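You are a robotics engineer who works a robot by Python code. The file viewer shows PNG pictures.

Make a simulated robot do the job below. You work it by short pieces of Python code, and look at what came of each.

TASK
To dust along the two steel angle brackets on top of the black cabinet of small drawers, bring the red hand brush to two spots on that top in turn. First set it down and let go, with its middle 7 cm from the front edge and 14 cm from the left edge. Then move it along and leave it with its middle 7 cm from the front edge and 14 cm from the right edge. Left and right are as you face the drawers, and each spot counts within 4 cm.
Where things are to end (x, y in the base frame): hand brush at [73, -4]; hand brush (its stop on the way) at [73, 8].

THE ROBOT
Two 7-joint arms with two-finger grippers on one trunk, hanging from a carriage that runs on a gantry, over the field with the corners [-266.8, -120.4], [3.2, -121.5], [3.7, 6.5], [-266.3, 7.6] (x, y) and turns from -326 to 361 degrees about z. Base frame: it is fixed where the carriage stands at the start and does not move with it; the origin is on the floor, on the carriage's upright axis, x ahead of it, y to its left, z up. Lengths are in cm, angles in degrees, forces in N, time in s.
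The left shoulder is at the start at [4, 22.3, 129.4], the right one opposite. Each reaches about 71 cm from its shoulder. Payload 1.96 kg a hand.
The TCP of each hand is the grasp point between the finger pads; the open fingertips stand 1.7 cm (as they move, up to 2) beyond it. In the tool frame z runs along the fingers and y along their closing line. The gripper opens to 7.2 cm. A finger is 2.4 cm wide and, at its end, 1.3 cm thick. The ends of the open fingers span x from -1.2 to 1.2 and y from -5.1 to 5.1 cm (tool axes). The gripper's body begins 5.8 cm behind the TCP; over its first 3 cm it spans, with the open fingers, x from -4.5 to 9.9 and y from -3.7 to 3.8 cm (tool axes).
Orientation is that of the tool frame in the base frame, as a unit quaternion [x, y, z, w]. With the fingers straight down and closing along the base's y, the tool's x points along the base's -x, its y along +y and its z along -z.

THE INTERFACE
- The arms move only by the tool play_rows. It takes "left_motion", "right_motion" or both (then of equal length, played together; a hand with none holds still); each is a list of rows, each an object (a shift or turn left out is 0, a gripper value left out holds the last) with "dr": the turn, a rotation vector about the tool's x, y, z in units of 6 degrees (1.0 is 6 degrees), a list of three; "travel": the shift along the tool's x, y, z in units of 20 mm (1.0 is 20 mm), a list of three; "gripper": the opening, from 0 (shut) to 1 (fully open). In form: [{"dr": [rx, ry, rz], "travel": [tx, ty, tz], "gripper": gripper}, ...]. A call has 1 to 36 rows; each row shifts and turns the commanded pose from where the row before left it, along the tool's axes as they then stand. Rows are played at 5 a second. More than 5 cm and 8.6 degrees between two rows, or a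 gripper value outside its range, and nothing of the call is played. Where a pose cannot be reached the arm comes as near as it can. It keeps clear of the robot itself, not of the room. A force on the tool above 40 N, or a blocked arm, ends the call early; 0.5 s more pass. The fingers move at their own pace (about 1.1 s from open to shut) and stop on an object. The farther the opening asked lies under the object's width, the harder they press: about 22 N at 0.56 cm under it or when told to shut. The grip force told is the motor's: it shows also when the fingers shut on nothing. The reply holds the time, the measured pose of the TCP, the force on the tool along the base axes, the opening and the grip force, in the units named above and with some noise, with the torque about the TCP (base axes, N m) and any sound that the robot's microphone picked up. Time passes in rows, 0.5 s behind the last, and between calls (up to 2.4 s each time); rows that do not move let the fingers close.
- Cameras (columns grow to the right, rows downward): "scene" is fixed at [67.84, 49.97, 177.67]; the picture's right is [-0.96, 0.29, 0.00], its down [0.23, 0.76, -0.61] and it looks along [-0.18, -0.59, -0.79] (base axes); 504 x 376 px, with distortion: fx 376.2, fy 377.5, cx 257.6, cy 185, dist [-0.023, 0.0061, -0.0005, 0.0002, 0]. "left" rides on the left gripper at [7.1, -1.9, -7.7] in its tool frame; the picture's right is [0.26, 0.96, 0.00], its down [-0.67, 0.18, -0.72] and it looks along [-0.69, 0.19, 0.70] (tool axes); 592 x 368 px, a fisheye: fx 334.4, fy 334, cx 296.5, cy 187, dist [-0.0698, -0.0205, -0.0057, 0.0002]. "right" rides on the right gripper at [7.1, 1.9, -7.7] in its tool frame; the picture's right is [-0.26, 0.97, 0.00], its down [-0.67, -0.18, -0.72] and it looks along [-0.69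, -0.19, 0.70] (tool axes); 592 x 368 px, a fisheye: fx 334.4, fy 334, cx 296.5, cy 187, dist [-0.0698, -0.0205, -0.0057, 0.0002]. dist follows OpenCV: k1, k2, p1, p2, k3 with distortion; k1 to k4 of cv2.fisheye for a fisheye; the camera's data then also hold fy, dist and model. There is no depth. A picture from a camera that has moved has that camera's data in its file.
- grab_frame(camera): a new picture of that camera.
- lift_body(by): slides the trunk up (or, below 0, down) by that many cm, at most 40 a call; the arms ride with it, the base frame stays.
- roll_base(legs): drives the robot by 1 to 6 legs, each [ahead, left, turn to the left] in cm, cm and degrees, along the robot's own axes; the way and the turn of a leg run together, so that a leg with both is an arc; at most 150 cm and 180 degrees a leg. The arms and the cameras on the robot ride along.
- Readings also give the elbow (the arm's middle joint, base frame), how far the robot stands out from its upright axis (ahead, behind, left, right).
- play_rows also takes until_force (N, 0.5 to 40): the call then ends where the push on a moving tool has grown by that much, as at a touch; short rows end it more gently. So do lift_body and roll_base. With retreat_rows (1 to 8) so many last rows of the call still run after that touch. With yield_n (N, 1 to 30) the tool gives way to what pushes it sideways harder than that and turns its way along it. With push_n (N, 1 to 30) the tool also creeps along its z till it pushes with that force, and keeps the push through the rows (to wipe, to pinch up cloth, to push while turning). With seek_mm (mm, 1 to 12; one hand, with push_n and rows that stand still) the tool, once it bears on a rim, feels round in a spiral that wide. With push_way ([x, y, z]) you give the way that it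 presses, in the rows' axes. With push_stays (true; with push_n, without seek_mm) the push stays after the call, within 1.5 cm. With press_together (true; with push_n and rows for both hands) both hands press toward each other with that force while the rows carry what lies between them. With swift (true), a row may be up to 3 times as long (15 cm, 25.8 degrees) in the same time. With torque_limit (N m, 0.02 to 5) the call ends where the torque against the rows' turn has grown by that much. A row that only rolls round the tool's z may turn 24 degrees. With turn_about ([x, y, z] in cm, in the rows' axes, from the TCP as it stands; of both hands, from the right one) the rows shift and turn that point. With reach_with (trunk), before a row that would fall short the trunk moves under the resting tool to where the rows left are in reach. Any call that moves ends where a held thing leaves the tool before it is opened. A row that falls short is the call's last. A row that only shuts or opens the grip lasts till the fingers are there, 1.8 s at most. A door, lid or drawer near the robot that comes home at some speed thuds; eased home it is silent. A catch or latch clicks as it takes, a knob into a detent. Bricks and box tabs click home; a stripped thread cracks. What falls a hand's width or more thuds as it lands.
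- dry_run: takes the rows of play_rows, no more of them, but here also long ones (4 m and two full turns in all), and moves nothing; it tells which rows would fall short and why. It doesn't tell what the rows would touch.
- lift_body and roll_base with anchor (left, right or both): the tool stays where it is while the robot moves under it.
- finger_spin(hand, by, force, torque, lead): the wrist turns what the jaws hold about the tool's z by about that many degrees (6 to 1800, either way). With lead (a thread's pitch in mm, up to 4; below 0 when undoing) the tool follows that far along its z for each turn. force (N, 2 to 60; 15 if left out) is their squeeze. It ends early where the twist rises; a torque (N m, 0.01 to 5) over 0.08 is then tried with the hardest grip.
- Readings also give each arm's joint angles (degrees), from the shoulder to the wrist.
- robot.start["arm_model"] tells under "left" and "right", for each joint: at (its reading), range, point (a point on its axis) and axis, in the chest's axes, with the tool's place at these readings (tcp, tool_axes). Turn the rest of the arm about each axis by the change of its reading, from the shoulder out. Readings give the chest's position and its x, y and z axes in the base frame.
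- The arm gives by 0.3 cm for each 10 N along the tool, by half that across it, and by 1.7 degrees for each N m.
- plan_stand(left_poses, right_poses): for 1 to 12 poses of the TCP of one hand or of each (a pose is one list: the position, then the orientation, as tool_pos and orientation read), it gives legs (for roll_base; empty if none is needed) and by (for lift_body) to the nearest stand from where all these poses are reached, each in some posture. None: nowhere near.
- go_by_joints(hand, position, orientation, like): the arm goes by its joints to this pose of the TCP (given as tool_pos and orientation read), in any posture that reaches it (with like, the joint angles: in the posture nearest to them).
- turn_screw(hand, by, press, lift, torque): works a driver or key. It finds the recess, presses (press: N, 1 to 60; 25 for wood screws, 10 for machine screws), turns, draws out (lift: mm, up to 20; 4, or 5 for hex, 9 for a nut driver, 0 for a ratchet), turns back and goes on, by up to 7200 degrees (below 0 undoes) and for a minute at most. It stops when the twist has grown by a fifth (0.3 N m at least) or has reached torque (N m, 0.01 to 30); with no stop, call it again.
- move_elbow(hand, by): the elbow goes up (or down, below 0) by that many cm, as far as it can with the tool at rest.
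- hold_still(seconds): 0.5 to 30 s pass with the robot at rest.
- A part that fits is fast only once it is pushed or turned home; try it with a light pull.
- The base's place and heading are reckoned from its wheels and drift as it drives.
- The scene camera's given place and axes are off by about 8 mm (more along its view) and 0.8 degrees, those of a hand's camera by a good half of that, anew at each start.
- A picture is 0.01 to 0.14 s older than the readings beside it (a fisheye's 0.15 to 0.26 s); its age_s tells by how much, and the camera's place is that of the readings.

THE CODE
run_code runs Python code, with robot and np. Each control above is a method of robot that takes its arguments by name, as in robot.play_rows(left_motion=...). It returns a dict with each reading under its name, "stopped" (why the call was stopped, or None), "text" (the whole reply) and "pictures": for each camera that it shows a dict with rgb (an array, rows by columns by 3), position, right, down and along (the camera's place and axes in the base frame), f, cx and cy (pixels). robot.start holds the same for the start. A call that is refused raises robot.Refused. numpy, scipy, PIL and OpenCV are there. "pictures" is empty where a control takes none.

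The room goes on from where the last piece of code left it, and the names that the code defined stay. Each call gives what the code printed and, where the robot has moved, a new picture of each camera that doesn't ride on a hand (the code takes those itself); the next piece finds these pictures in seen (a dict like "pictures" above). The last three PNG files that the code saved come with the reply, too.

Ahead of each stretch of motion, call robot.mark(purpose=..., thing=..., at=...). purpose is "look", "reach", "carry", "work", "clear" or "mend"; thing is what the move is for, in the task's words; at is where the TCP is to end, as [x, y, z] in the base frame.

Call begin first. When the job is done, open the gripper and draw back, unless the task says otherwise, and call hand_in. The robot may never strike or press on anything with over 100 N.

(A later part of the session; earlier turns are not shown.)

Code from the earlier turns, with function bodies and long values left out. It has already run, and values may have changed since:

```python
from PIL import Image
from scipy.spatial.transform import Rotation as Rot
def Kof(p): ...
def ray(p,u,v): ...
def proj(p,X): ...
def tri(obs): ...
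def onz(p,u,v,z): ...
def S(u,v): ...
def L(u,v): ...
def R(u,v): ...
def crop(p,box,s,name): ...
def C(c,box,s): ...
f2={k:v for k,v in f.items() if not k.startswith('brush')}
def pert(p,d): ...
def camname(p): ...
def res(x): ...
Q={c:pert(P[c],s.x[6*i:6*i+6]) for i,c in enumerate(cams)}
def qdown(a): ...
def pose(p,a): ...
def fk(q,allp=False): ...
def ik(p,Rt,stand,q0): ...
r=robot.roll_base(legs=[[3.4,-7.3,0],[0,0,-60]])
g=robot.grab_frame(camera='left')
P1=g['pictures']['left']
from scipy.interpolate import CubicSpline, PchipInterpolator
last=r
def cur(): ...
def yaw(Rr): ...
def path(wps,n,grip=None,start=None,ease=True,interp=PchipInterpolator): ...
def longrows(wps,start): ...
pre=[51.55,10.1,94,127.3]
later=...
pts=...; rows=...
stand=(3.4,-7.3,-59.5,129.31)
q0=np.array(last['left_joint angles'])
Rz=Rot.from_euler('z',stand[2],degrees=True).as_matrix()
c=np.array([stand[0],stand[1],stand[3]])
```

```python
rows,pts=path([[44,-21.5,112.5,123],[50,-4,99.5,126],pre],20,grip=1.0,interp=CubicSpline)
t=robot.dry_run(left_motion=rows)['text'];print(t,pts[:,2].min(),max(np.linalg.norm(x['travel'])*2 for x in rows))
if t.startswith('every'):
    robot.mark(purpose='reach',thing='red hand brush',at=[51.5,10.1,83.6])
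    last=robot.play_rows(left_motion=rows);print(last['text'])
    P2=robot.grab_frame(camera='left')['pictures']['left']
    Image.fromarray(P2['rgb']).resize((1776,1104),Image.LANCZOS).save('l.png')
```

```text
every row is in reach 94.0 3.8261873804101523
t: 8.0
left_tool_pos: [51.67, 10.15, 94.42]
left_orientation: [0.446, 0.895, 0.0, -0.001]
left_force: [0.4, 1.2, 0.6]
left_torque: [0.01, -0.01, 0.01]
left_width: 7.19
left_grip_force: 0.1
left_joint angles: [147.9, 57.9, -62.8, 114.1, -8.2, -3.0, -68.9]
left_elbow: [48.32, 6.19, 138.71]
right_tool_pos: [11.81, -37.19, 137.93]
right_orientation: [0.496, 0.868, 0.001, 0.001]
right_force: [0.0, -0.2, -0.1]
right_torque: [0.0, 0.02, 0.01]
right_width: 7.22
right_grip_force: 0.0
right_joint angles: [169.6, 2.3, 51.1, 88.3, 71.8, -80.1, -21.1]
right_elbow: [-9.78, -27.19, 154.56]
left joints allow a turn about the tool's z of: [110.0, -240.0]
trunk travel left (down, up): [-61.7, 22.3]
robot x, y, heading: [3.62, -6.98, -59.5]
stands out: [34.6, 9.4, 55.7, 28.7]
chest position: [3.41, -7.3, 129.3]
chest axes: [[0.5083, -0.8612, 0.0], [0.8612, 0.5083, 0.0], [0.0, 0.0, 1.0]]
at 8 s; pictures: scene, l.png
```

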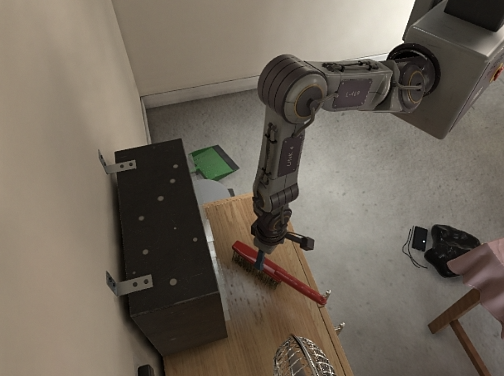

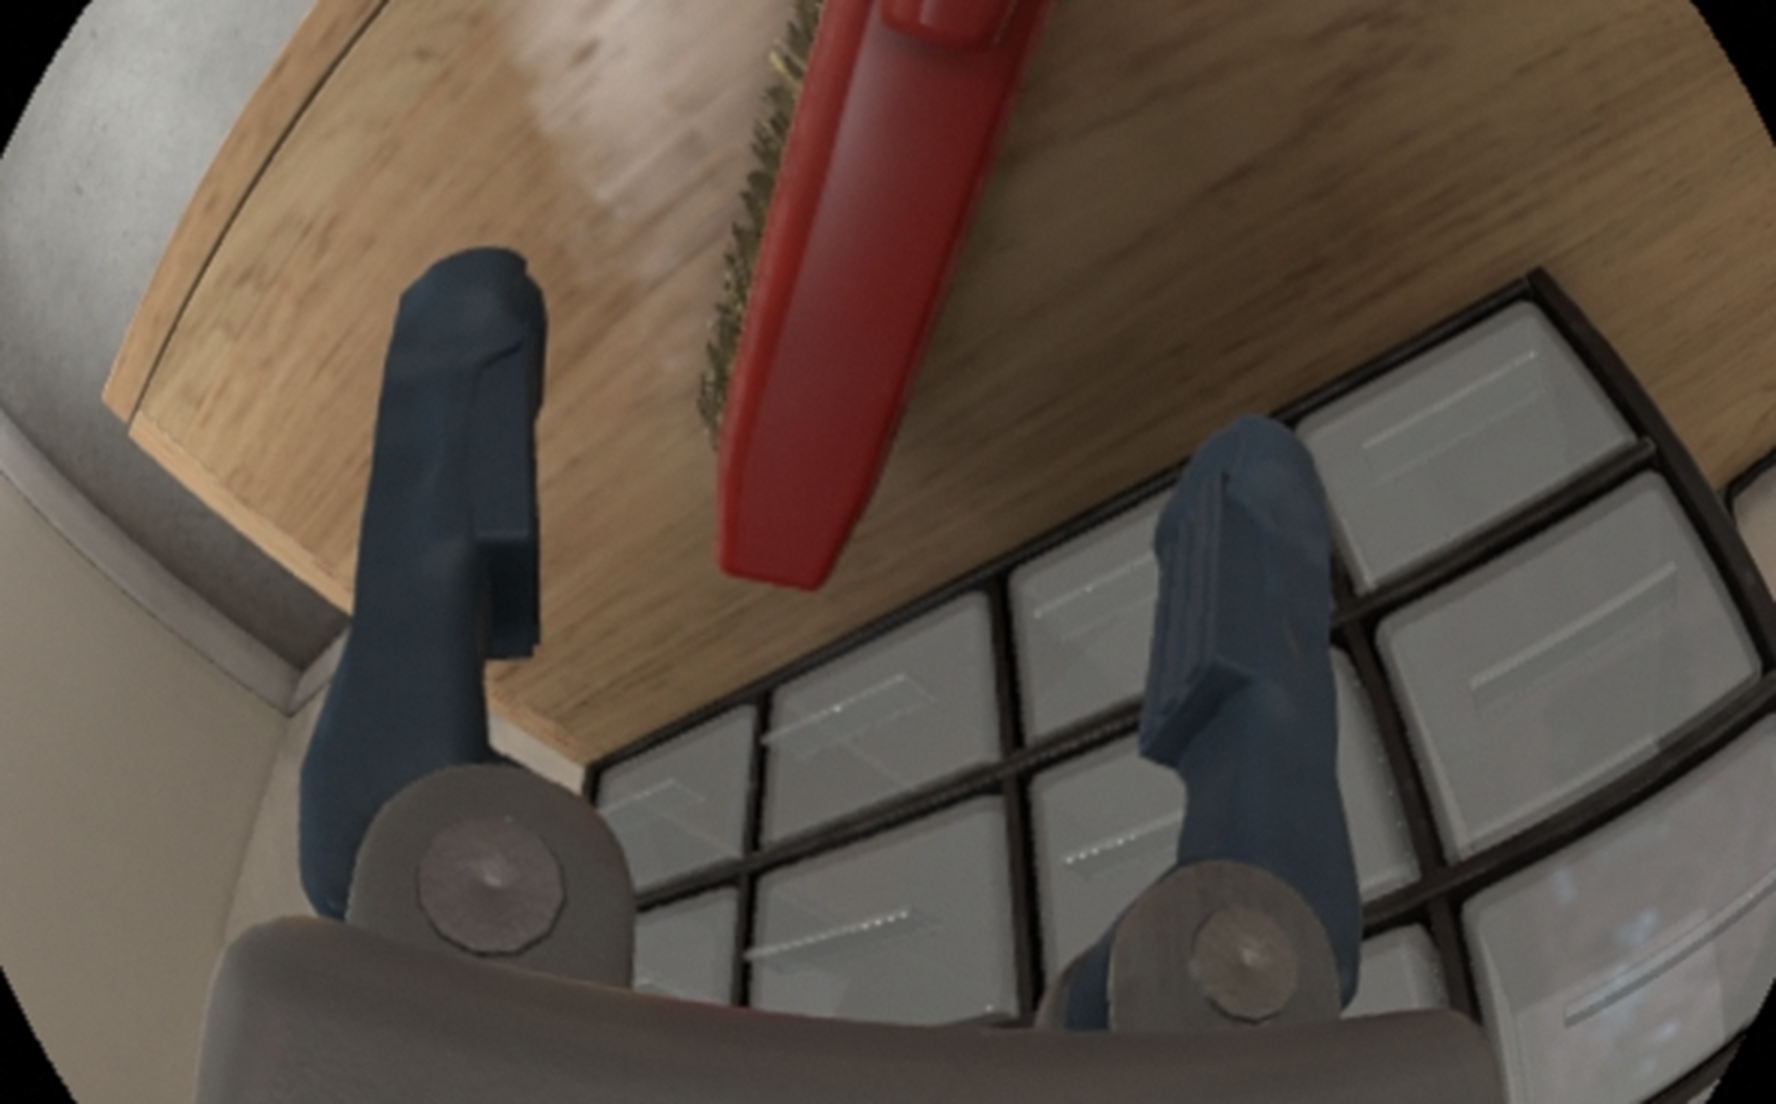

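```python
def L2(u,v):return (P2,(u+.5)/3-.5,(v+.5)/3-.5)
def QQ(o):return (Q[camname(o[0])],o[1],o[2])
for k,o in {'head corner near':L2(723,574),'head corner far':L2(820,590),'handle start':L2(945,42),'bottom front left':L2(1541,266),'bottom front right':L2(585,766),'table corner':L2(103,400)}.items():
    print(k,tri([QQ(x) for x in f2[k]]+[o]), tri([QQ(x) for x in f2[k]])[0])
p0,R0=cur()
for z in (84.0,84.6):
  for uv in [(723,574),(820,590),(945,48),(750,400),(905,400),(812,200),(978,200),(868,10),(1048,10),(822,10),(770,200)]:
    X=onz(*L2(*uv),z);print(z,uv,X,R0.inv().apply(X-p0).round(2))
print(P2['position'],proj(P2,p0)*3)
crop(seen['scene'],(200,190,350,330),8,'s.png')
```

```text
head corner near (array([57.42,  0.44, 84.68]), [0.17, 0.13, 0.14, 0.27]) [57.49  0.43 84.34]
head corner far (array([59.27,  1.83, 84.66]), [0.08, 0.17, 0.21, 0.28]) [59.27  1.79 84.38]
handle start (array([49.88, 12.32, 85.28]), [0.09, 0.2, 0.05, 0.3]) [49.82 12.23 85.31]
bottom front left (array([66.27, 23.17, 78.96]), [0.1, 0.2, 0.57, 0.74]) [66.43 22.96 78.43]
bottom front right (array([ 65.76, -17.57,  79.51]), [0.34, 0.26, 0.19]) [ 66.72 -18.09  77.81]
table corner (array([ 39.49, -17.72,  79.06]), [0.55, 0.15, 0.51]) [ 39.73 -18.01  78.08]
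84.0 (723, 574) [58.1  -0.47 84.  ] [-12.37  -1.25  10.4 ]
84.0 (820, 590) [60.15  1.17 84.  ] [-12.29   1.37  10.4 ]
84.0 (945, 48) [50.44 12.35 84.  ] [ 2.48  0.35 10.42]
84.0 (750, 400) [54.4   4.01 84.  ] [-6.56 -1.51 10.41]
84.0 (905, 400) [56.56  6.74 84.  ] [-5.69  1.86 10.41]
84.0 (812, 200) [51.46  8.34 84.  ] [-1.34 -1.25 10.42]
84.0 (978, 200) [53.46 10.92 84.  ] [-0.48  1.9  10.42]
84.0 (868, 10) [48.96 11.72 84.  ] [ 2.87 -1.21 10.43]
84.0 (1048, 10) [50.88 14.37 84.  ] [ 3.83  1.92 10.43]
84.0 (822, 10) [48.44 11.08 84.  ] [ 2.67 -2.01 10.43]
84.0 (770, 200) [50.93  7.7  84.  ] [-1.53 -2.06 10.42]
84.6 (723, 574) [5.769e+01 3.000e-02 8.460e+01] [-11.72  -1.28   9.8 ]
84.6 (820, 590) [59.67  1.61 84.6 ] [-11.65   1.25   9.8 ]
84.6 (945, 48) [50.29 12.43 84.6 ] [2.63 0.28 9.82]
84.6 (750, 400) [54.11  4.36 84.6 ] [-6.11 -1.53  9.81]
84.6 (905, 400) [56.21  7.   84.6 ] [-5.27  1.74  9.81]
84.6 (812, 200) [51.28  8.55 84.6 ] [-1.06 -1.27  9.82]
84.6 (978, 200) [53.21 11.04 84.6 ] [-0.23  1.77  9.82]
84.6 (868, 10) [48.86 11.82 84.6 ] [ 3.01 -1.23  9.83]
84.6 (1048, 10) [50.71 14.38 84.6 ] [3.94 1.79 9.83]
84.6 (822, 10) [48.35 11.19 84.6 ] [ 2.81 -2.02  9.83]
84.6 (770, 200) [50.76  7.93 84.6 ] [-1.24 -2.05  9.82]
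[ 45.86  14.66 102.12] [[890.24991891 527.86676937]]
at 8 s; pictures: s.png
```

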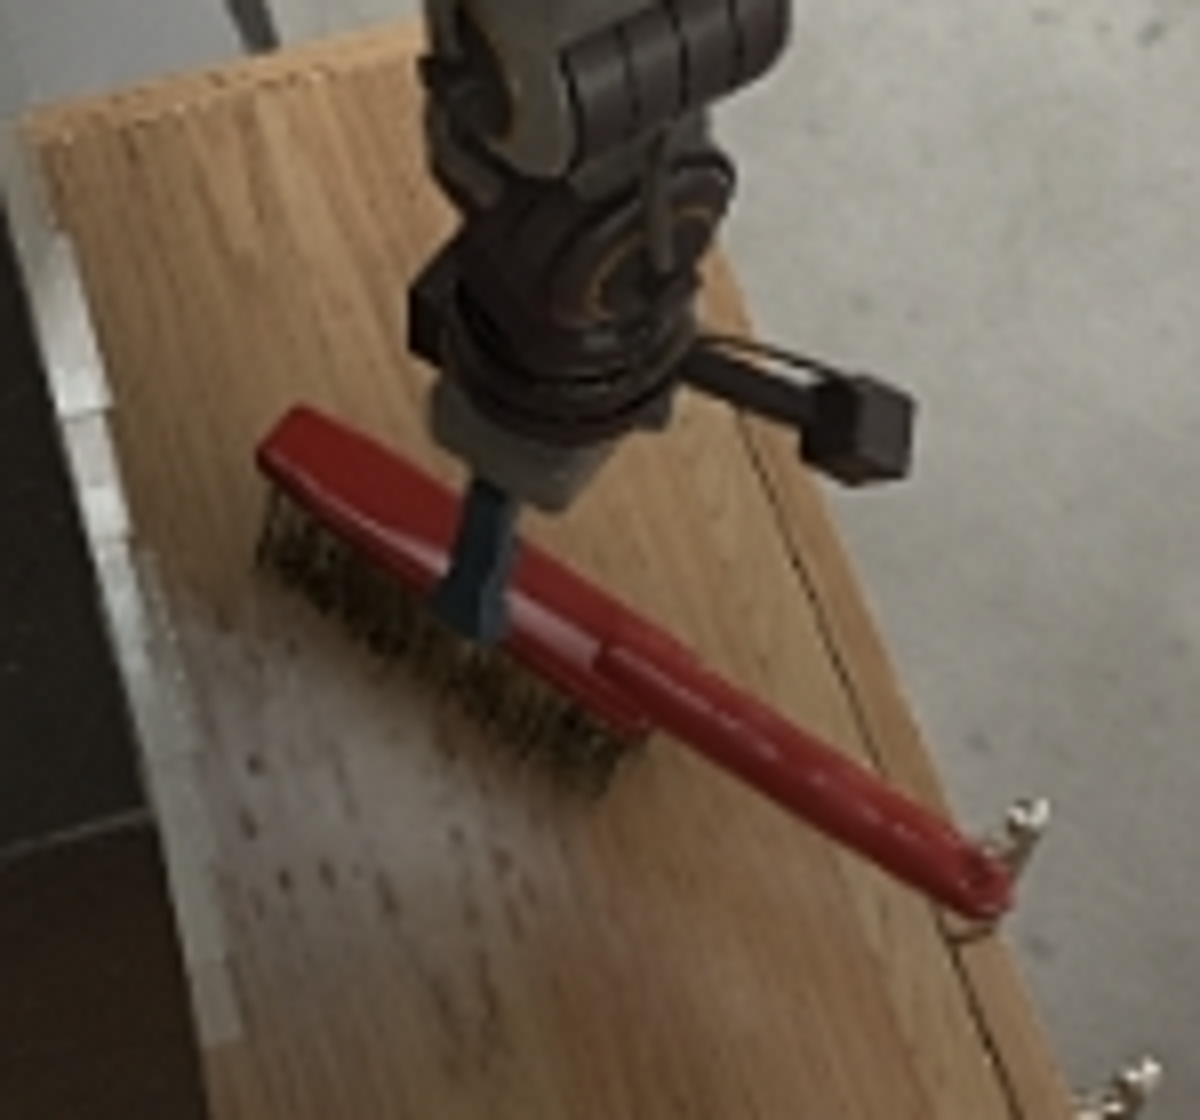

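```python
rows,pts=path([[51.7,10.25,83.75,127.0]],7,grip=1.0)
rows+=[{},{'gripper':0.0}]
robot.mark(purpose='reach',thing='red hand brush',at=[51.7,10.25,83.7])
last=robot.play_rows(left_motion=rows);print(last['text'])
P3=robot.grab_frame(camera='left')['pictures']['left']
Image.fromarray(P3['rgb']).resize((1184,736),Image.LANCZOS).save('l.png')
crop(robot.grab_frame(camera='scene')['pictures']['scene'],(200,190,350,330),8,'s.png')
```

```text
t: 10.9
left_tool_pos: [51.64, 10.5, 83.84]
left_orientation: [0.443, 0.896, 0.001, 0.003]
left_force: [-0.3, -1.3, -0.3]
left_mean force: [-0.24, -0.05, -0.33]
left_torque: [0.0, 0.01, -0.02]
left_width: 3.16
left_grip_force: 21.9
left_joint angles: [139.8, 85.4, -40.6, 94.5, 8.9, 1.3, -79.4]
left_elbow: [48.08, 12.23, 128.27]
right_tool_pos: [11.81, -37.19, 137.92]
right_orientation: [0.496, 0.868, 0.001, 0.0]
right_force: [0.1, 0.3, -0.2]
right_mean force: [0.16, 0.19, 0.16]
right_torque: [0.0, -0.04, -0.04]
right_width: 7.22
right_grip_force: 0.0
right_joint angles: [169.6, 2.3, 51.0, 88.3, 71.8, -80.1, -21.1]
right_elbow: [-9.78, -27.19, 154.56]
left joints allow a turn about the tool's z of: [90.0, -250.0]
trunk travel left (down, up): [-61.7, 22.3]
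robot x, y, heading: [3.62, -6.98, -59.5]
stands out: [34.6, 9.4, 54.8, 28.7]
chest position: [3.4, -7.31, 129.3]
chest axes: [[0.5083, -0.8612, 0.0], [0.8612, 0.5083, -0.0001], [0.0, 0.0, 1.0]]
at 11 s; pictures: scene, l.png, s.png
```

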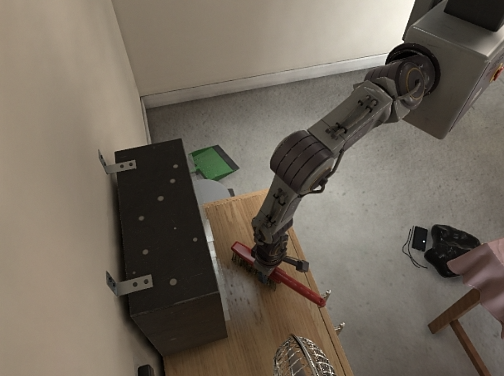

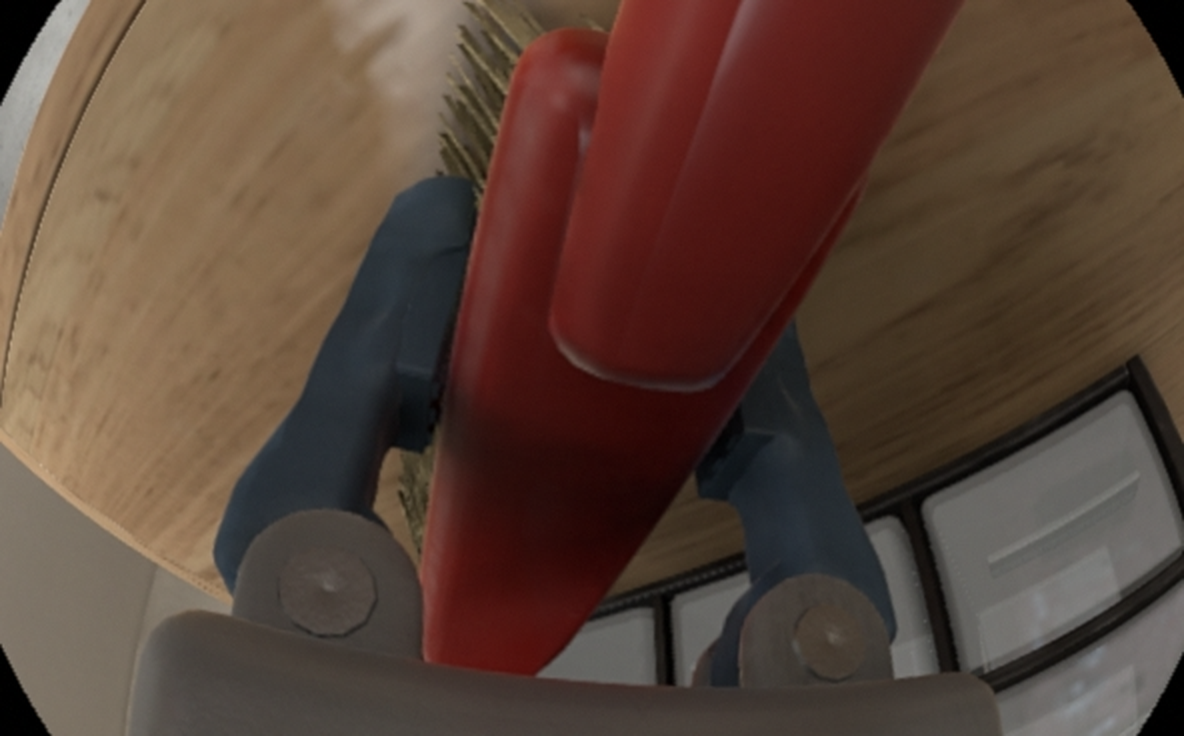

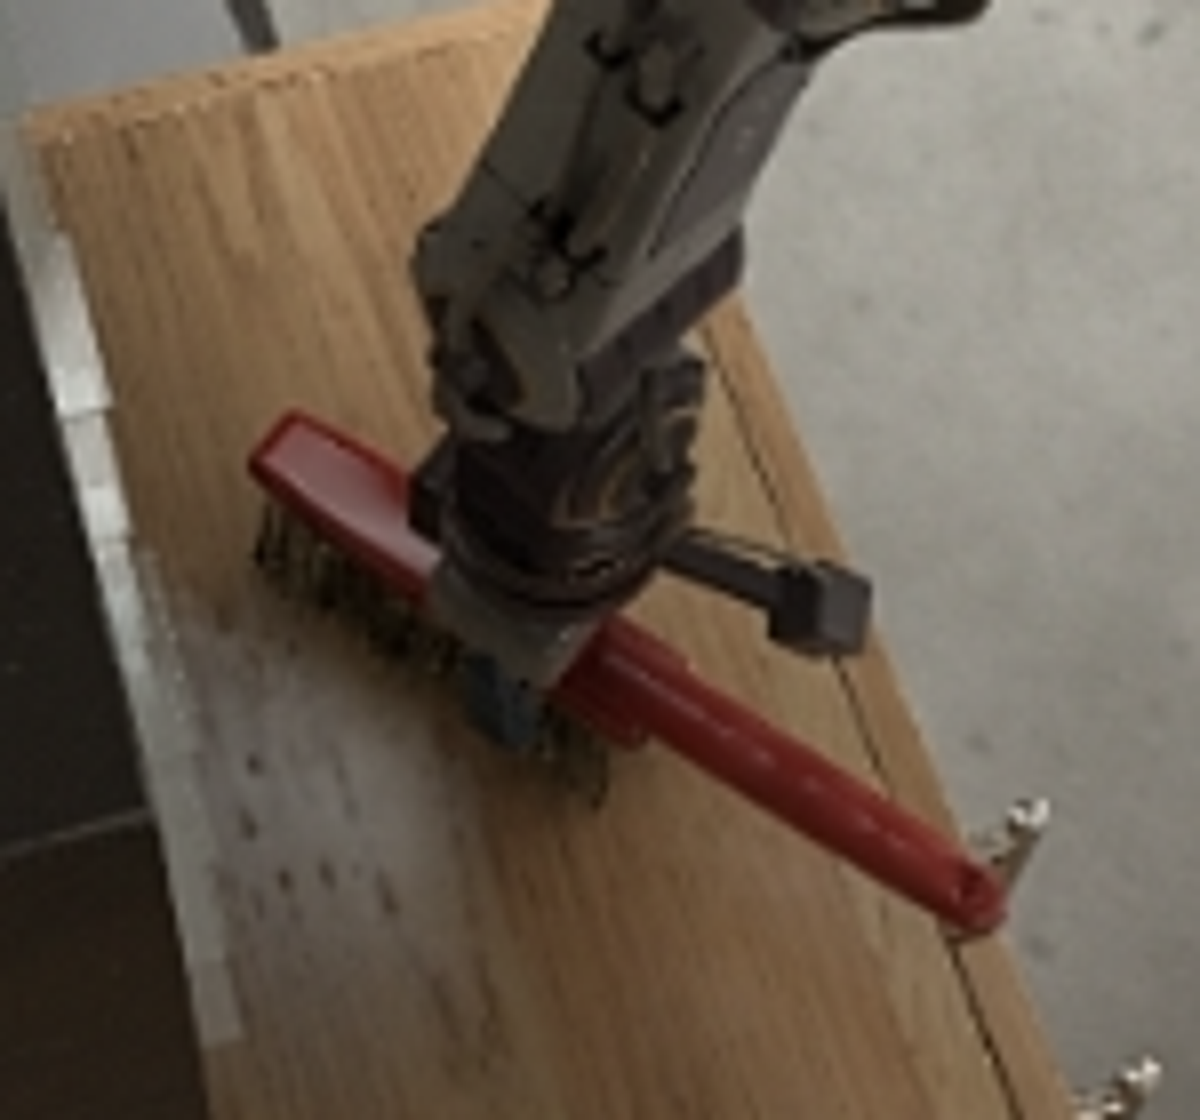

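```python
rows,pts=path([[51.7,10.2,88,126],[52.5,8.5,101,114],[56.5,7,115,100],[64,6.3,120,92],[71.5,6,119,90],[73.2,6,116.3,90]],26)
t=robot.dry_run(left_motion=rows)['text'];print(t);print(pts.round(1))
if t.startswith('every'):
    robot.mark(purpose='carry',thing='red hand brush',at=[73.2,6,114.2])
    last=robot.play_rows(left_motion=rows);print(last['text'])
    P4=robot.grab_frame(camera='left')['pictures']['left']
    Image.fromarray(P4['rgb']).resize((1184,736),Image.LANCZOS).save('l.png')
    S4=robot.grab_frame(camera='scene')['pictures']['scene']
    crop(S4,(80,100,280,340),5,'s.png')
```

```text
every row is in reach
[[ 51.6  10.5  84.3 127.3]
 [ 51.7  10.4  85.2 127.1]
 [ 51.7  10.3  86.5 126.6]
 [ 51.7  10.2  88.2 125.9]
 [ 51.8  10.   90.3 124.6]
 [ 51.9   9.6  92.7 122.6]
 [ 52.    9.3  95.1 120.2]
 [ 52.2   9.   97.5 117.6]
 [ 52.4   8.6  99.9 115.1]
 [ 52.7   8.4 102.3 112.8]
 [ 53.    8.1 104.8 110.5]
 [ 53.6   7.8 107.3 108.1]
 [ 54.3   7.6 109.8 105.8]
 [ 55.1   7.3 112.1 103.4]
 [ 56.    7.1 114.1 101.1]
 [ 57.1   6.9 115.9  98.8]
 [ 58.9   6.7 117.7  96.3]
 [ 61.1   6.5 119.2  94. ]
 [ 63.5   6.3 120.   92.3]
 [ 65.8   6.2 119.9  91.3]
 [ 68.5   6.1 119.7  90.5]
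 [ 70.6   6.  119.3  90.1]
 [ 71.9   6.  118.8  90. ]
 [ 72.6   6.  117.7  90. ]
 [ 73.    6.  116.8  90. ]
 [ 73.2   6.  116.3  90. ]]
t: 16.7
left_tool_pos: [73.38, 5.75, 115.97]
left_orientation: [0.707, 0.708, 0.002, -0.003]
left_force: [-0.3, 0.4, -2.6]
left_torque: [0.06, -0.01, 0.01]
left_width: 3.15
left_grip_force: 22.1
left_joint angles: [145.1, 48.0, -59.1, 56.5, -24.2, -65.5, -77.7]
left_elbow: [48.08, 2.7, 141.37]
right_tool_pos: [11.79, -37.19, 137.92]
right_orientation: [0.496, 0.868, 0.001, 0.001]
right_force: [-0.6, 0.0, -0.2]
right_torque: [0.03, -0.01, -0.01]
right_width: 7.22
right_grip_force: 0.1
right_joint angles: [169.6, 2.3, 51.1, 88.3, 71.8, -80.0, -21.0]
right_elbow: [-9.36, -27.01, 155.06]
left joints allow a turn about the tool's z of: [140.0, -330.0]
trunk travel left (down, up): [-61.7, 22.3]
robot x, y, heading: [3.62, -6.98, -59.5]
stands out: [34.6, 9.4, 71.7, 28.8]
chest position: [3.39, -7.31, 129.31]
chest axes: [[0.5083, -0.8612, -0.0001], [0.8612, 0.5083, -0.0002], [0.0002, 0.0, 1.0]]
at 17 s; pictures: scene, l.png, s.png
```

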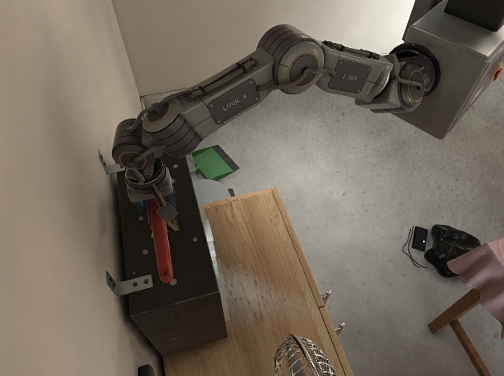

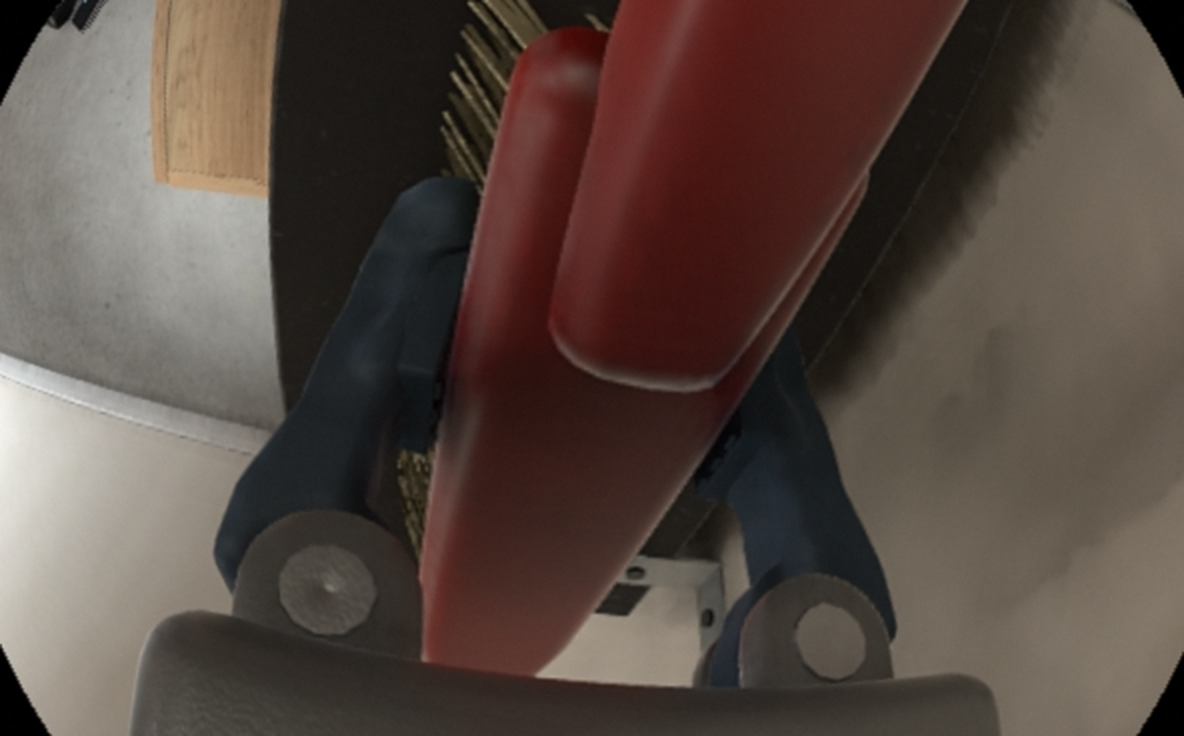

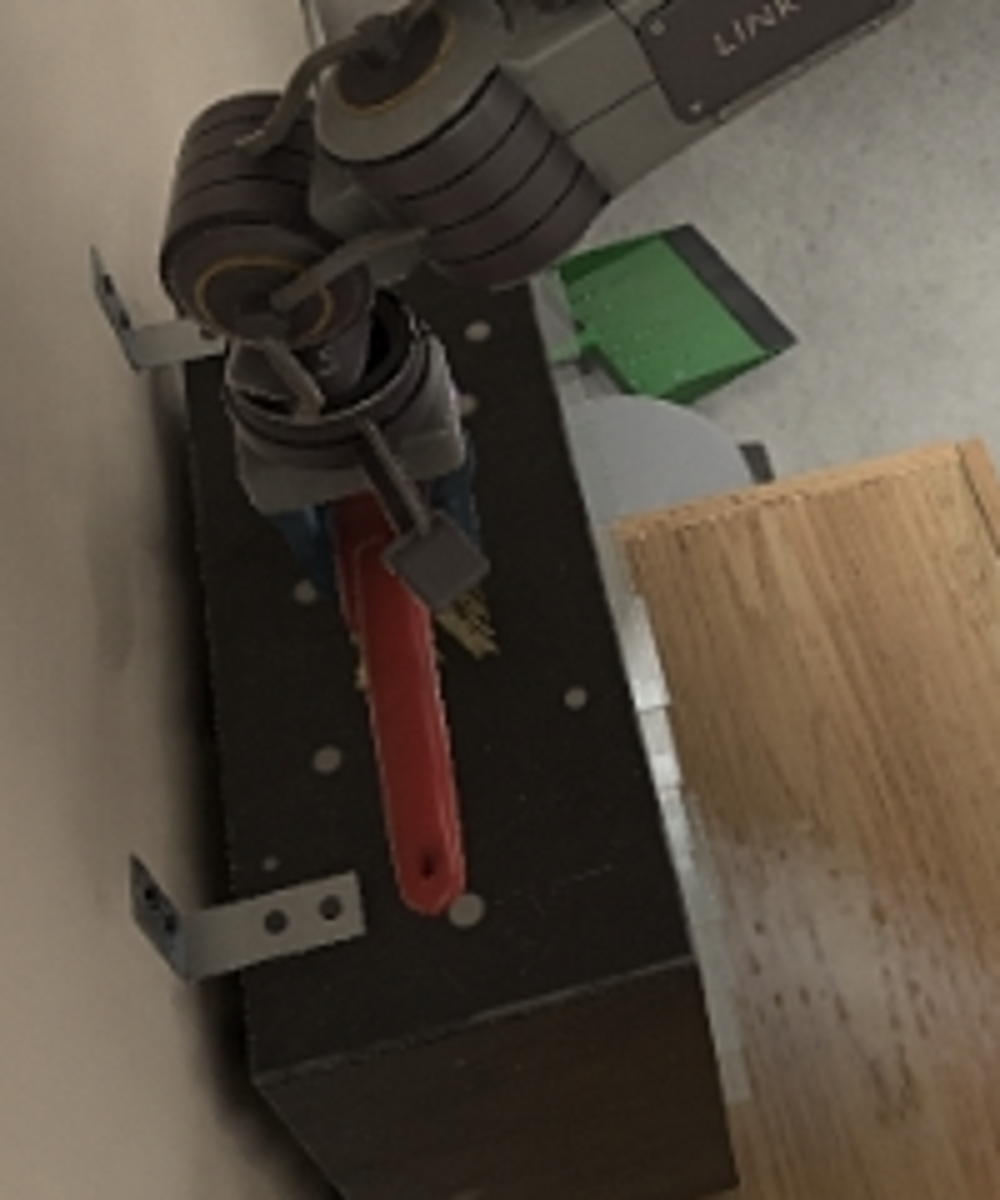

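```python
print('hole',onz(Q['scene'],80+428/5-.4,100+865/5-.4,118.05))
for uv in [(283,10),(270,200),(282,410)]:print('front edge',onz(P4,uv[0]/2,uv[1]/2,109.25))
rows,pts=path([[73.3,5.9,113.0,90]],8,ease=False)
robot.mark(purpose='carry',thing='red hand brush',at=[73.3,5.9,114.2])
last=robot.play_rows(left_motion=rows,until_force=2.5);print(last['text'])
P5=robot.grab_frame(camera='left')['pictures']['left']
Image.fromarray(P5['rgb']).resize((1184,736),Image.LANCZOS).save('l.png')
S5=robot.grab_frame(camera='scene')['pictures']['scene']
crop(S5,(80,100,280,340),5,'s.png')
```

```text
hole [ 74.26  20.9  118.05]
front edge [ 65.11   8.41 109.25]
front edge [ 65.07   2.79 109.25]
front edge [ 64.99  -6.15 109.25]
t: 18.8
left_tool_pos: [73.3, 5.78, 113.7]
left_orientation: [0.709, 0.705, -0.003, -0.001]
left_force: [-0.3, 0.4, -1.1]
left_torque: [-0.08, 0.01, -0.02]
left_width: 3.15
left_grip_force: 21.9
left_joint angles: [142.6, 49.7, -57.7, 56.9, -24.6, -62.8, -78.3]
left_elbow: [48.34, 2.78, 140.26]
right_tool_pos: [11.8, -37.19, 137.91]
right_orientation: [0.496, 0.868, 0.001, 0.0]
right_force: [0.6, -0.2, 0.8]
right_torque: [-0.02, -0.03, -0.01]
right_width: 7.22
right_grip_force: 0.2
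right_joint angles: [169.6, 2.3, 51.1, 88.3, 71.8, -80.1, -21.1]
right_elbow: [-9.49, -26.8, 154.78]
left joints allow a turn about the tool's z of: [140.0, -330.0]
trunk travel left (down, up): [-61.7, 22.3]
robot x, y, heading: [3.62, -6.98, -59.5]
stands out: [34.6, 9.4, 71.8, 28.8]
chest position: [3.4, -7.31, 129.3]
chest axes: [[0.5083, -0.8612, 0.0], [0.8612, 0.5083, -0.0001], [0.0001, 0.0, 1.0]]
stopped in row 8 (left hand): the force on the tool changed by as much as was asked; the commanded pose now lies on the row's line, as far along as the tool got
at 19 s; pictures: scene, l.png, s.png
```

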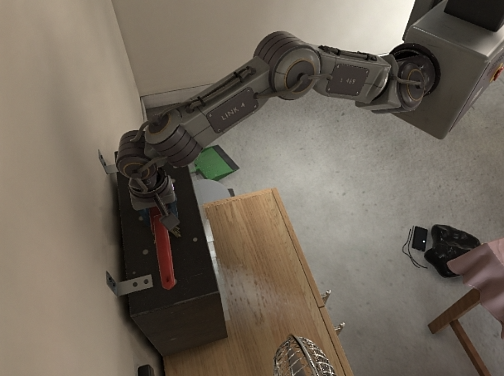

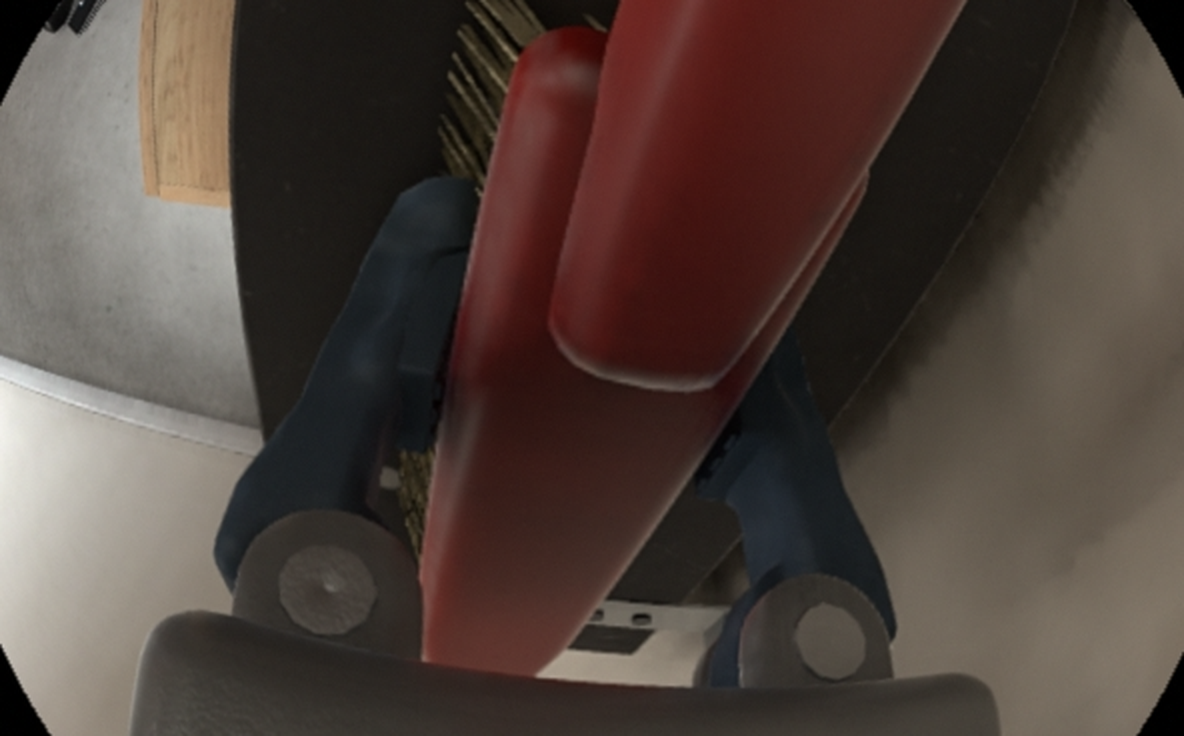

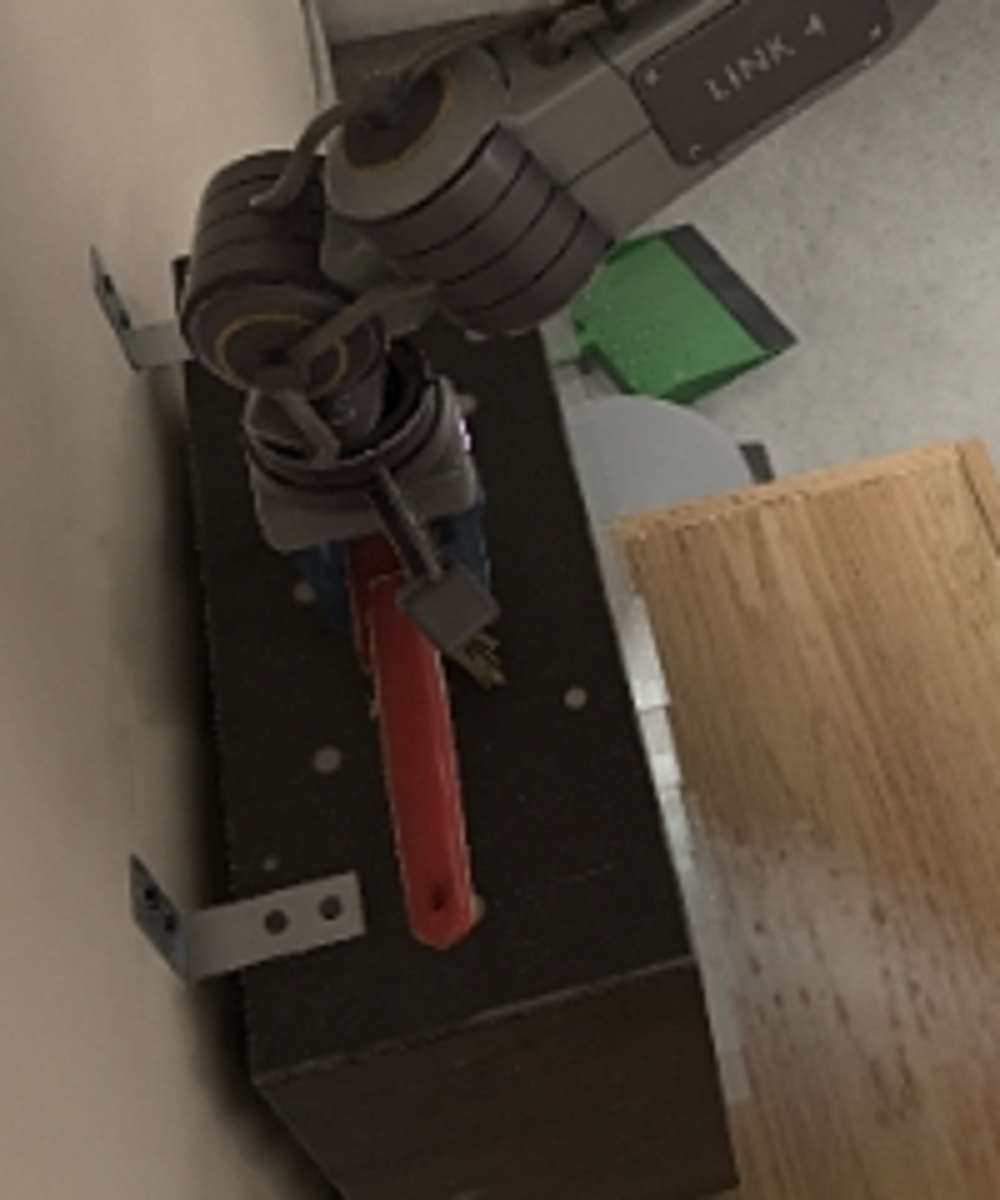

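```python
robot.mark(purpose='clear',thing='red hand brush',at=[73.3,5.8,113.7])
last=robot.play_rows(left_motion=[{'gripper':1.0},{},{},{},{},{}]);print(last['text'])
P6=robot.grab_frame(camera='left')['pictures']['left']
Image.fromarray(P6['rgb']).resize((1184,736),Image.LANCZOS).save('l.png')
S6=robot.grab_frame(camera='scene')['pictures']['scene']
crop(S6,(80,100,280,340),5,'s.png')
```

```text
t: 21.0
left_tool_pos: [73.28, 5.77, 113.7]
left_orientation: [0.709, 0.705, -0.002, -0.001]
left_force: [0.1, -0.7, 0.1]
left_mean force: [0.03, -0.06, -0.38]
left_torque: [0.02, 0.0, 0.01]
left_width: 7.14
left_grip_force: 0.0
left_joint angles: [142.6, 49.6, -57.8, 57.1, -24.6, -62.6, -78.3]
left_elbow: [48.05, 2.69, 140.32]
right_tool_pos: [11.81, -37.18, 137.92]
right_orientation: [0.496, 0.868, 0.001, 0.001]
right_force: [-0.7, 0.3, 0.3]
right_mean force: [0.15, -0.07, -0.18]
right_torque: [0.0, -0.01, 0.0]
right_width: 7.22
right_grip_force: 0.1
right_joint angles: [169.6, 2.3, 51.1, 88.3, 71.8, -80.0, -21.0]
right_elbow: [-9.46, -26.94, 154.85]
left joints allow a turn about the tool's z of: [140.0, -330.0]
trunk travel left (down, up): [-61.7, 22.3]
robot x, y, heading: [3.62, -6.98, -59.5]
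stands out: [34.6, 9.4, 71.9, 28.7]
chest position: [3.41, -7.3, 129.31]
chest axes: [[0.5083, -0.8612, 0.0], [0.8612, 0.5083, 0.0], [0.0, 0.0, 1.0]]
at 21 s; pictures: scene, l.png, s.png
```

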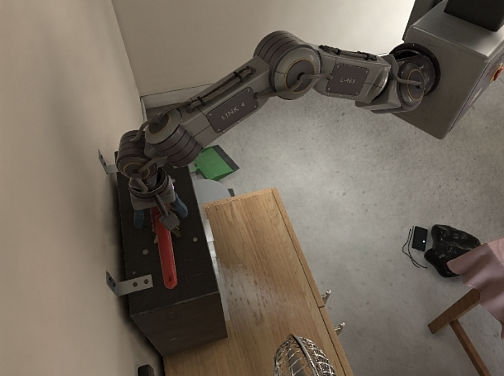

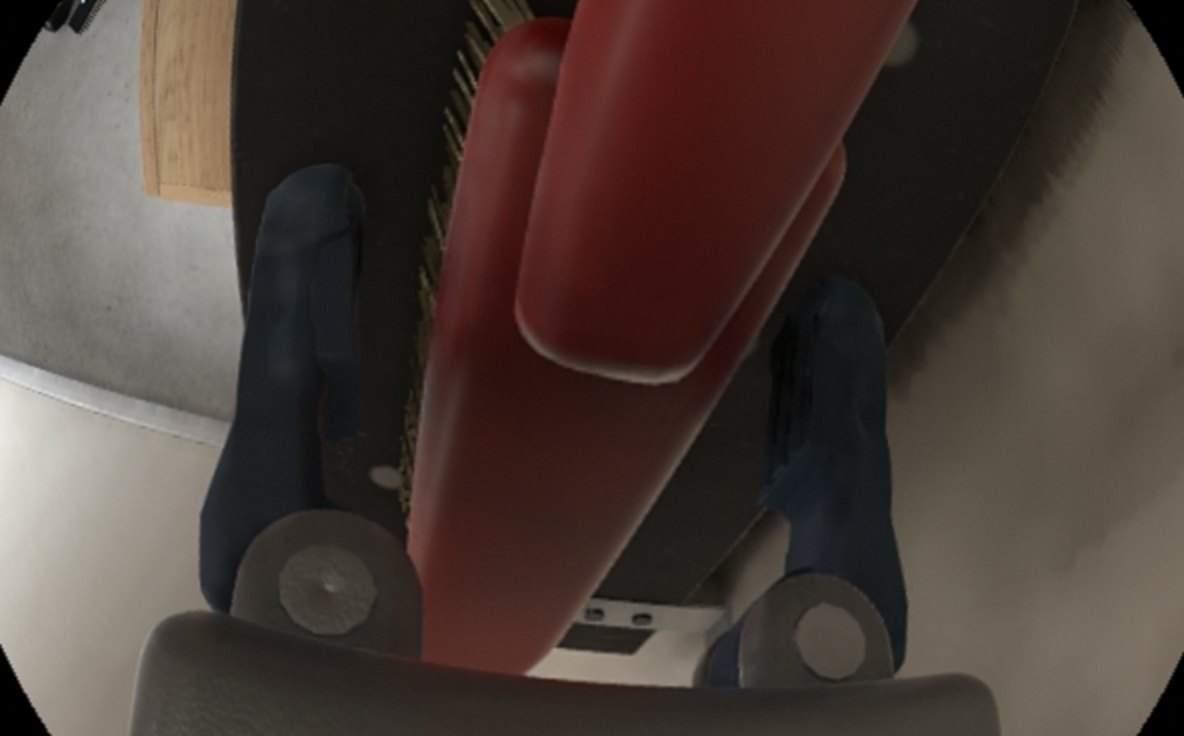

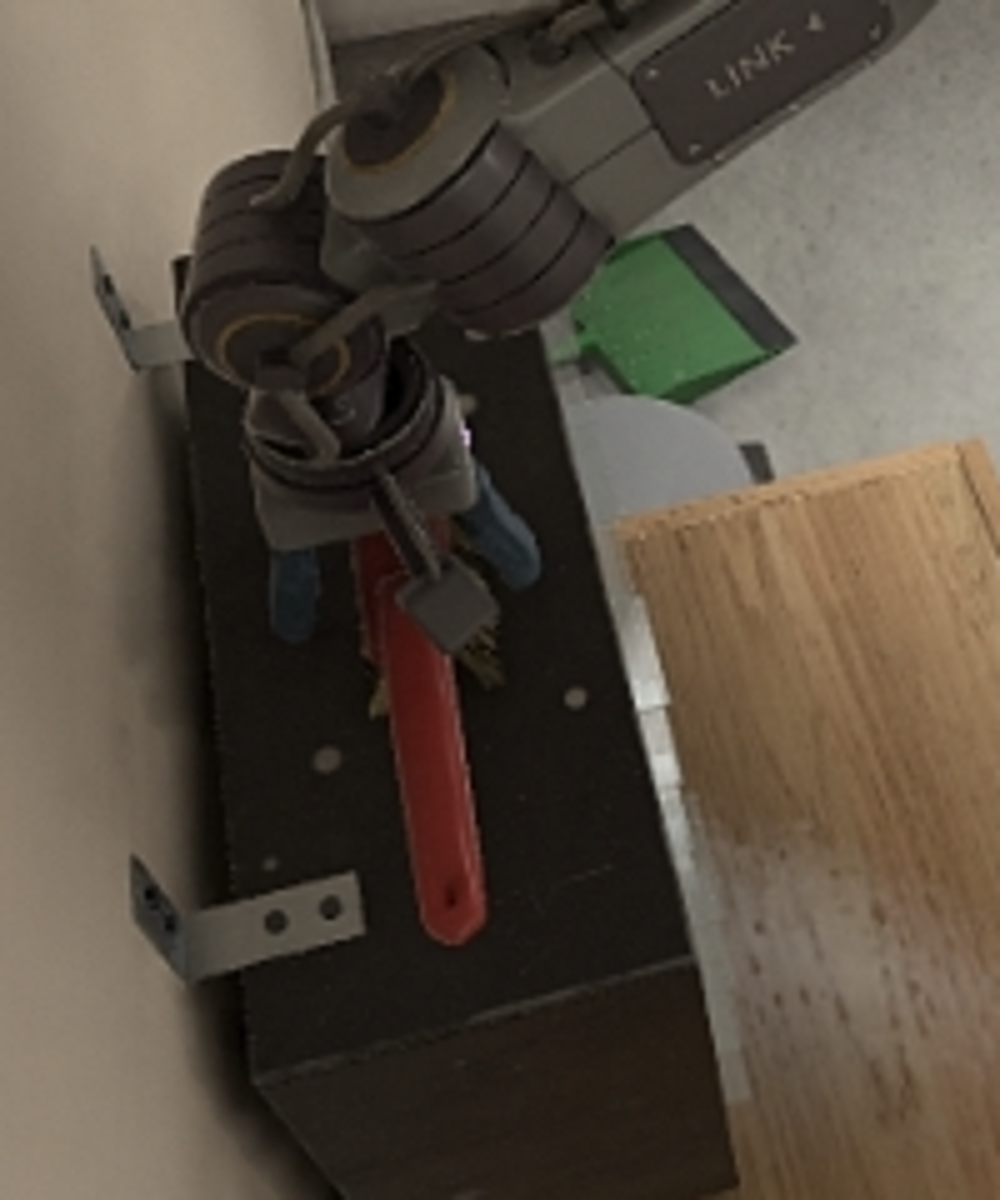

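```python
def Sq(u,v,z):return onz(Q['scene'],80+u/5-.4,100+v/5-.4,z)
print('hole',Sq(451,895,115.9),'handle end',Sq(457,944,115.3),'handle start',Sq(403,575,115.3),'bristle tips',Sq(497,684,109.2),Sq(374,716,109.2))
print('edges: front',Sq(530,290,109.2),Sq(695,958,109.2),'left back',Sq(252,1080,109.2))
def H(p,u,v,z):return onz(p,(u+.5)/2-.5,(v+.5)/2-.5,z)
for z in(109.0,109.3):
  print(z,'spot2',H(P6,386,476,z),'spot5',H(P6,898,42,z),'br hole',H(P6,594,613,z+.3),'right edge',H(P6,560,650,z),'back right',H(P6,634,654,z),'front',H(P6,232,100,z),'back',H(P6,1000,180,z))
print('handle start',H(P6,600,372,115.2))
```

```text
hole [ 73.91  21.16 115.9 ] handle end [ 74.06  22.68 115.3 ] handle start [ 73.71   7.36 115.3 ] bristle tips [ 71.37   9.5  109.2 ] [ 76.39   9.55 109.2 ]
edges: front [ 66.26 -11.1  109.2 ] [ 66.27  23.05 109.2 ] left back [ 82.56  22.97 109.2 ]
109.0 spot2 [ 69.21  -5.94 109.  ] spot5 [ 78.22  11.61 109.  ] br hole [ 78.55 -13.87 109.3 ] right edge [ 78.31 -20.   109.  ] back right [ 82.28 -19.59 109.  ] front [ 64.8    6.92 109.  ] back [ 82.5    9.72 109.  ]
109.3 spot2 [ 69.27  -5.48 109.3 ] spot5 [ 78.06  11.64 109.3 ] br hole [ 78.38 -13.21 109.6 ] right edge [ 78.15 -19.21 109.3 ] back right [ 82.02 -18.81 109.3 ] front [ 64.97   7.07 109.3 ] back [ 82.24   9.79 109.3 ]
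handle start [ 73.19   6.83 115.2 ]
at 21 s; pictures: none, as the robot has not moved
```

```python
rows,pts=path([[73.2,4.6,115.3,89.7],[73.1,0,115.9,89.7],[73.0,-4.8,115.6,89.7],[73.0,-5.9,114.7,89.7]],9)
t=robot.dry_run(left_motion=rows)['text'];print(t)
assert t.startswith('every')
robot.mark(purpose='reach',thing='red hand brush',at=[73.3,5.8,113.7])
last=robot.play_rows(left_motion=[{'gripper':0.0}]);print(last['left_width'],last['left_grip_force'],last['left_force'],last['stopped'])
if 2.8<last['left_width']<3.6 and last['left_grip_force']>15:
    robot.mark(purpose='carry',thing='red hand brush',at=[73.0,-5.9,113.7])
    last=robot.play_rows(left_motion=rows);print(last['left_tool_pos'],last['left_force'],last['left_width'],last['stopped'])
    if last['stopped'] is None:
        p0,R0=cur()
        rows,pts=path([[p0[0],p0[1],113.0,89.7]],6,ease=False)
        last=robot.play_rows(left_motion=rows,until_force=2.5);print(last['text'])
P7=robot.grab_frame(camera='left')['pictures']['left']
Image.fromarray(P7['rgb']).resize((1184,736),Image.LANCZOS).save('l.png')
S7=robot.grab_frame(camera='scene')['pictures']['scene']
crop(S7,(80,100,280,340),5,'s.png')
```

```text
every row is in reach
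3.12 21.0 [-0.5, 0.9, -0.4] None
[73.04, -5.87, 114.83] [0.6, -0.3, -2.1] 3.12 None
t: 26.1
left_tool_pos: [73.11, -5.85, 113.72]
left_orientation: [0.709, 0.705, 0.0, 0.001]
left_force: [-0.5, 0.1, -2.3]
left_torque: [0.04, -0.02, 0.05]
left_width: 3.12
left_grip_force: 22.1
left_joint angles: [133.8, 39.7, -43.0, 59.3, -21.0, -61.6, -67.3]
left_elbow: [47.81, -2.87, 140.78]
right_tool_pos: [11.8, -37.19, 137.92]
right_orientation: [0.496, 0.868, 0.001, 0.0]
right_force: [1.0, -0.1, -0.3]
right_torque: [0.03, 0.02, -0.03]
right_width: 7.22
right_grip_force: 0.0
right_joint angles: [169.6, 2.3, 51.1, 88.3, 71.8, -80.1, -21.1]
right_elbow: [-9.4, -26.92, 154.48]
left joints allow a turn about the tool's z of: [150.0, -320.0]
trunk travel left (down, up): [-61.7, 22.3]
robot x, y, heading: [3.62, -6.98, -59.6]
stands out: [38.9, 9.4, 65.4, 28.8]
chest position: [3.4, -7.3, 129.3]
chest axes: [[0.5083, -0.8612, -0.0001], [0.8612, 0.5083, -0.0001], [0.0001, 0.0, 1.0]]
stopped in row 6 (left hand): the force on the tool changed by as much as was asked; the commanded pose now lies on the row's line, as far along as the tool got
at 26 s; pictures: scene, l.png, s.png
```

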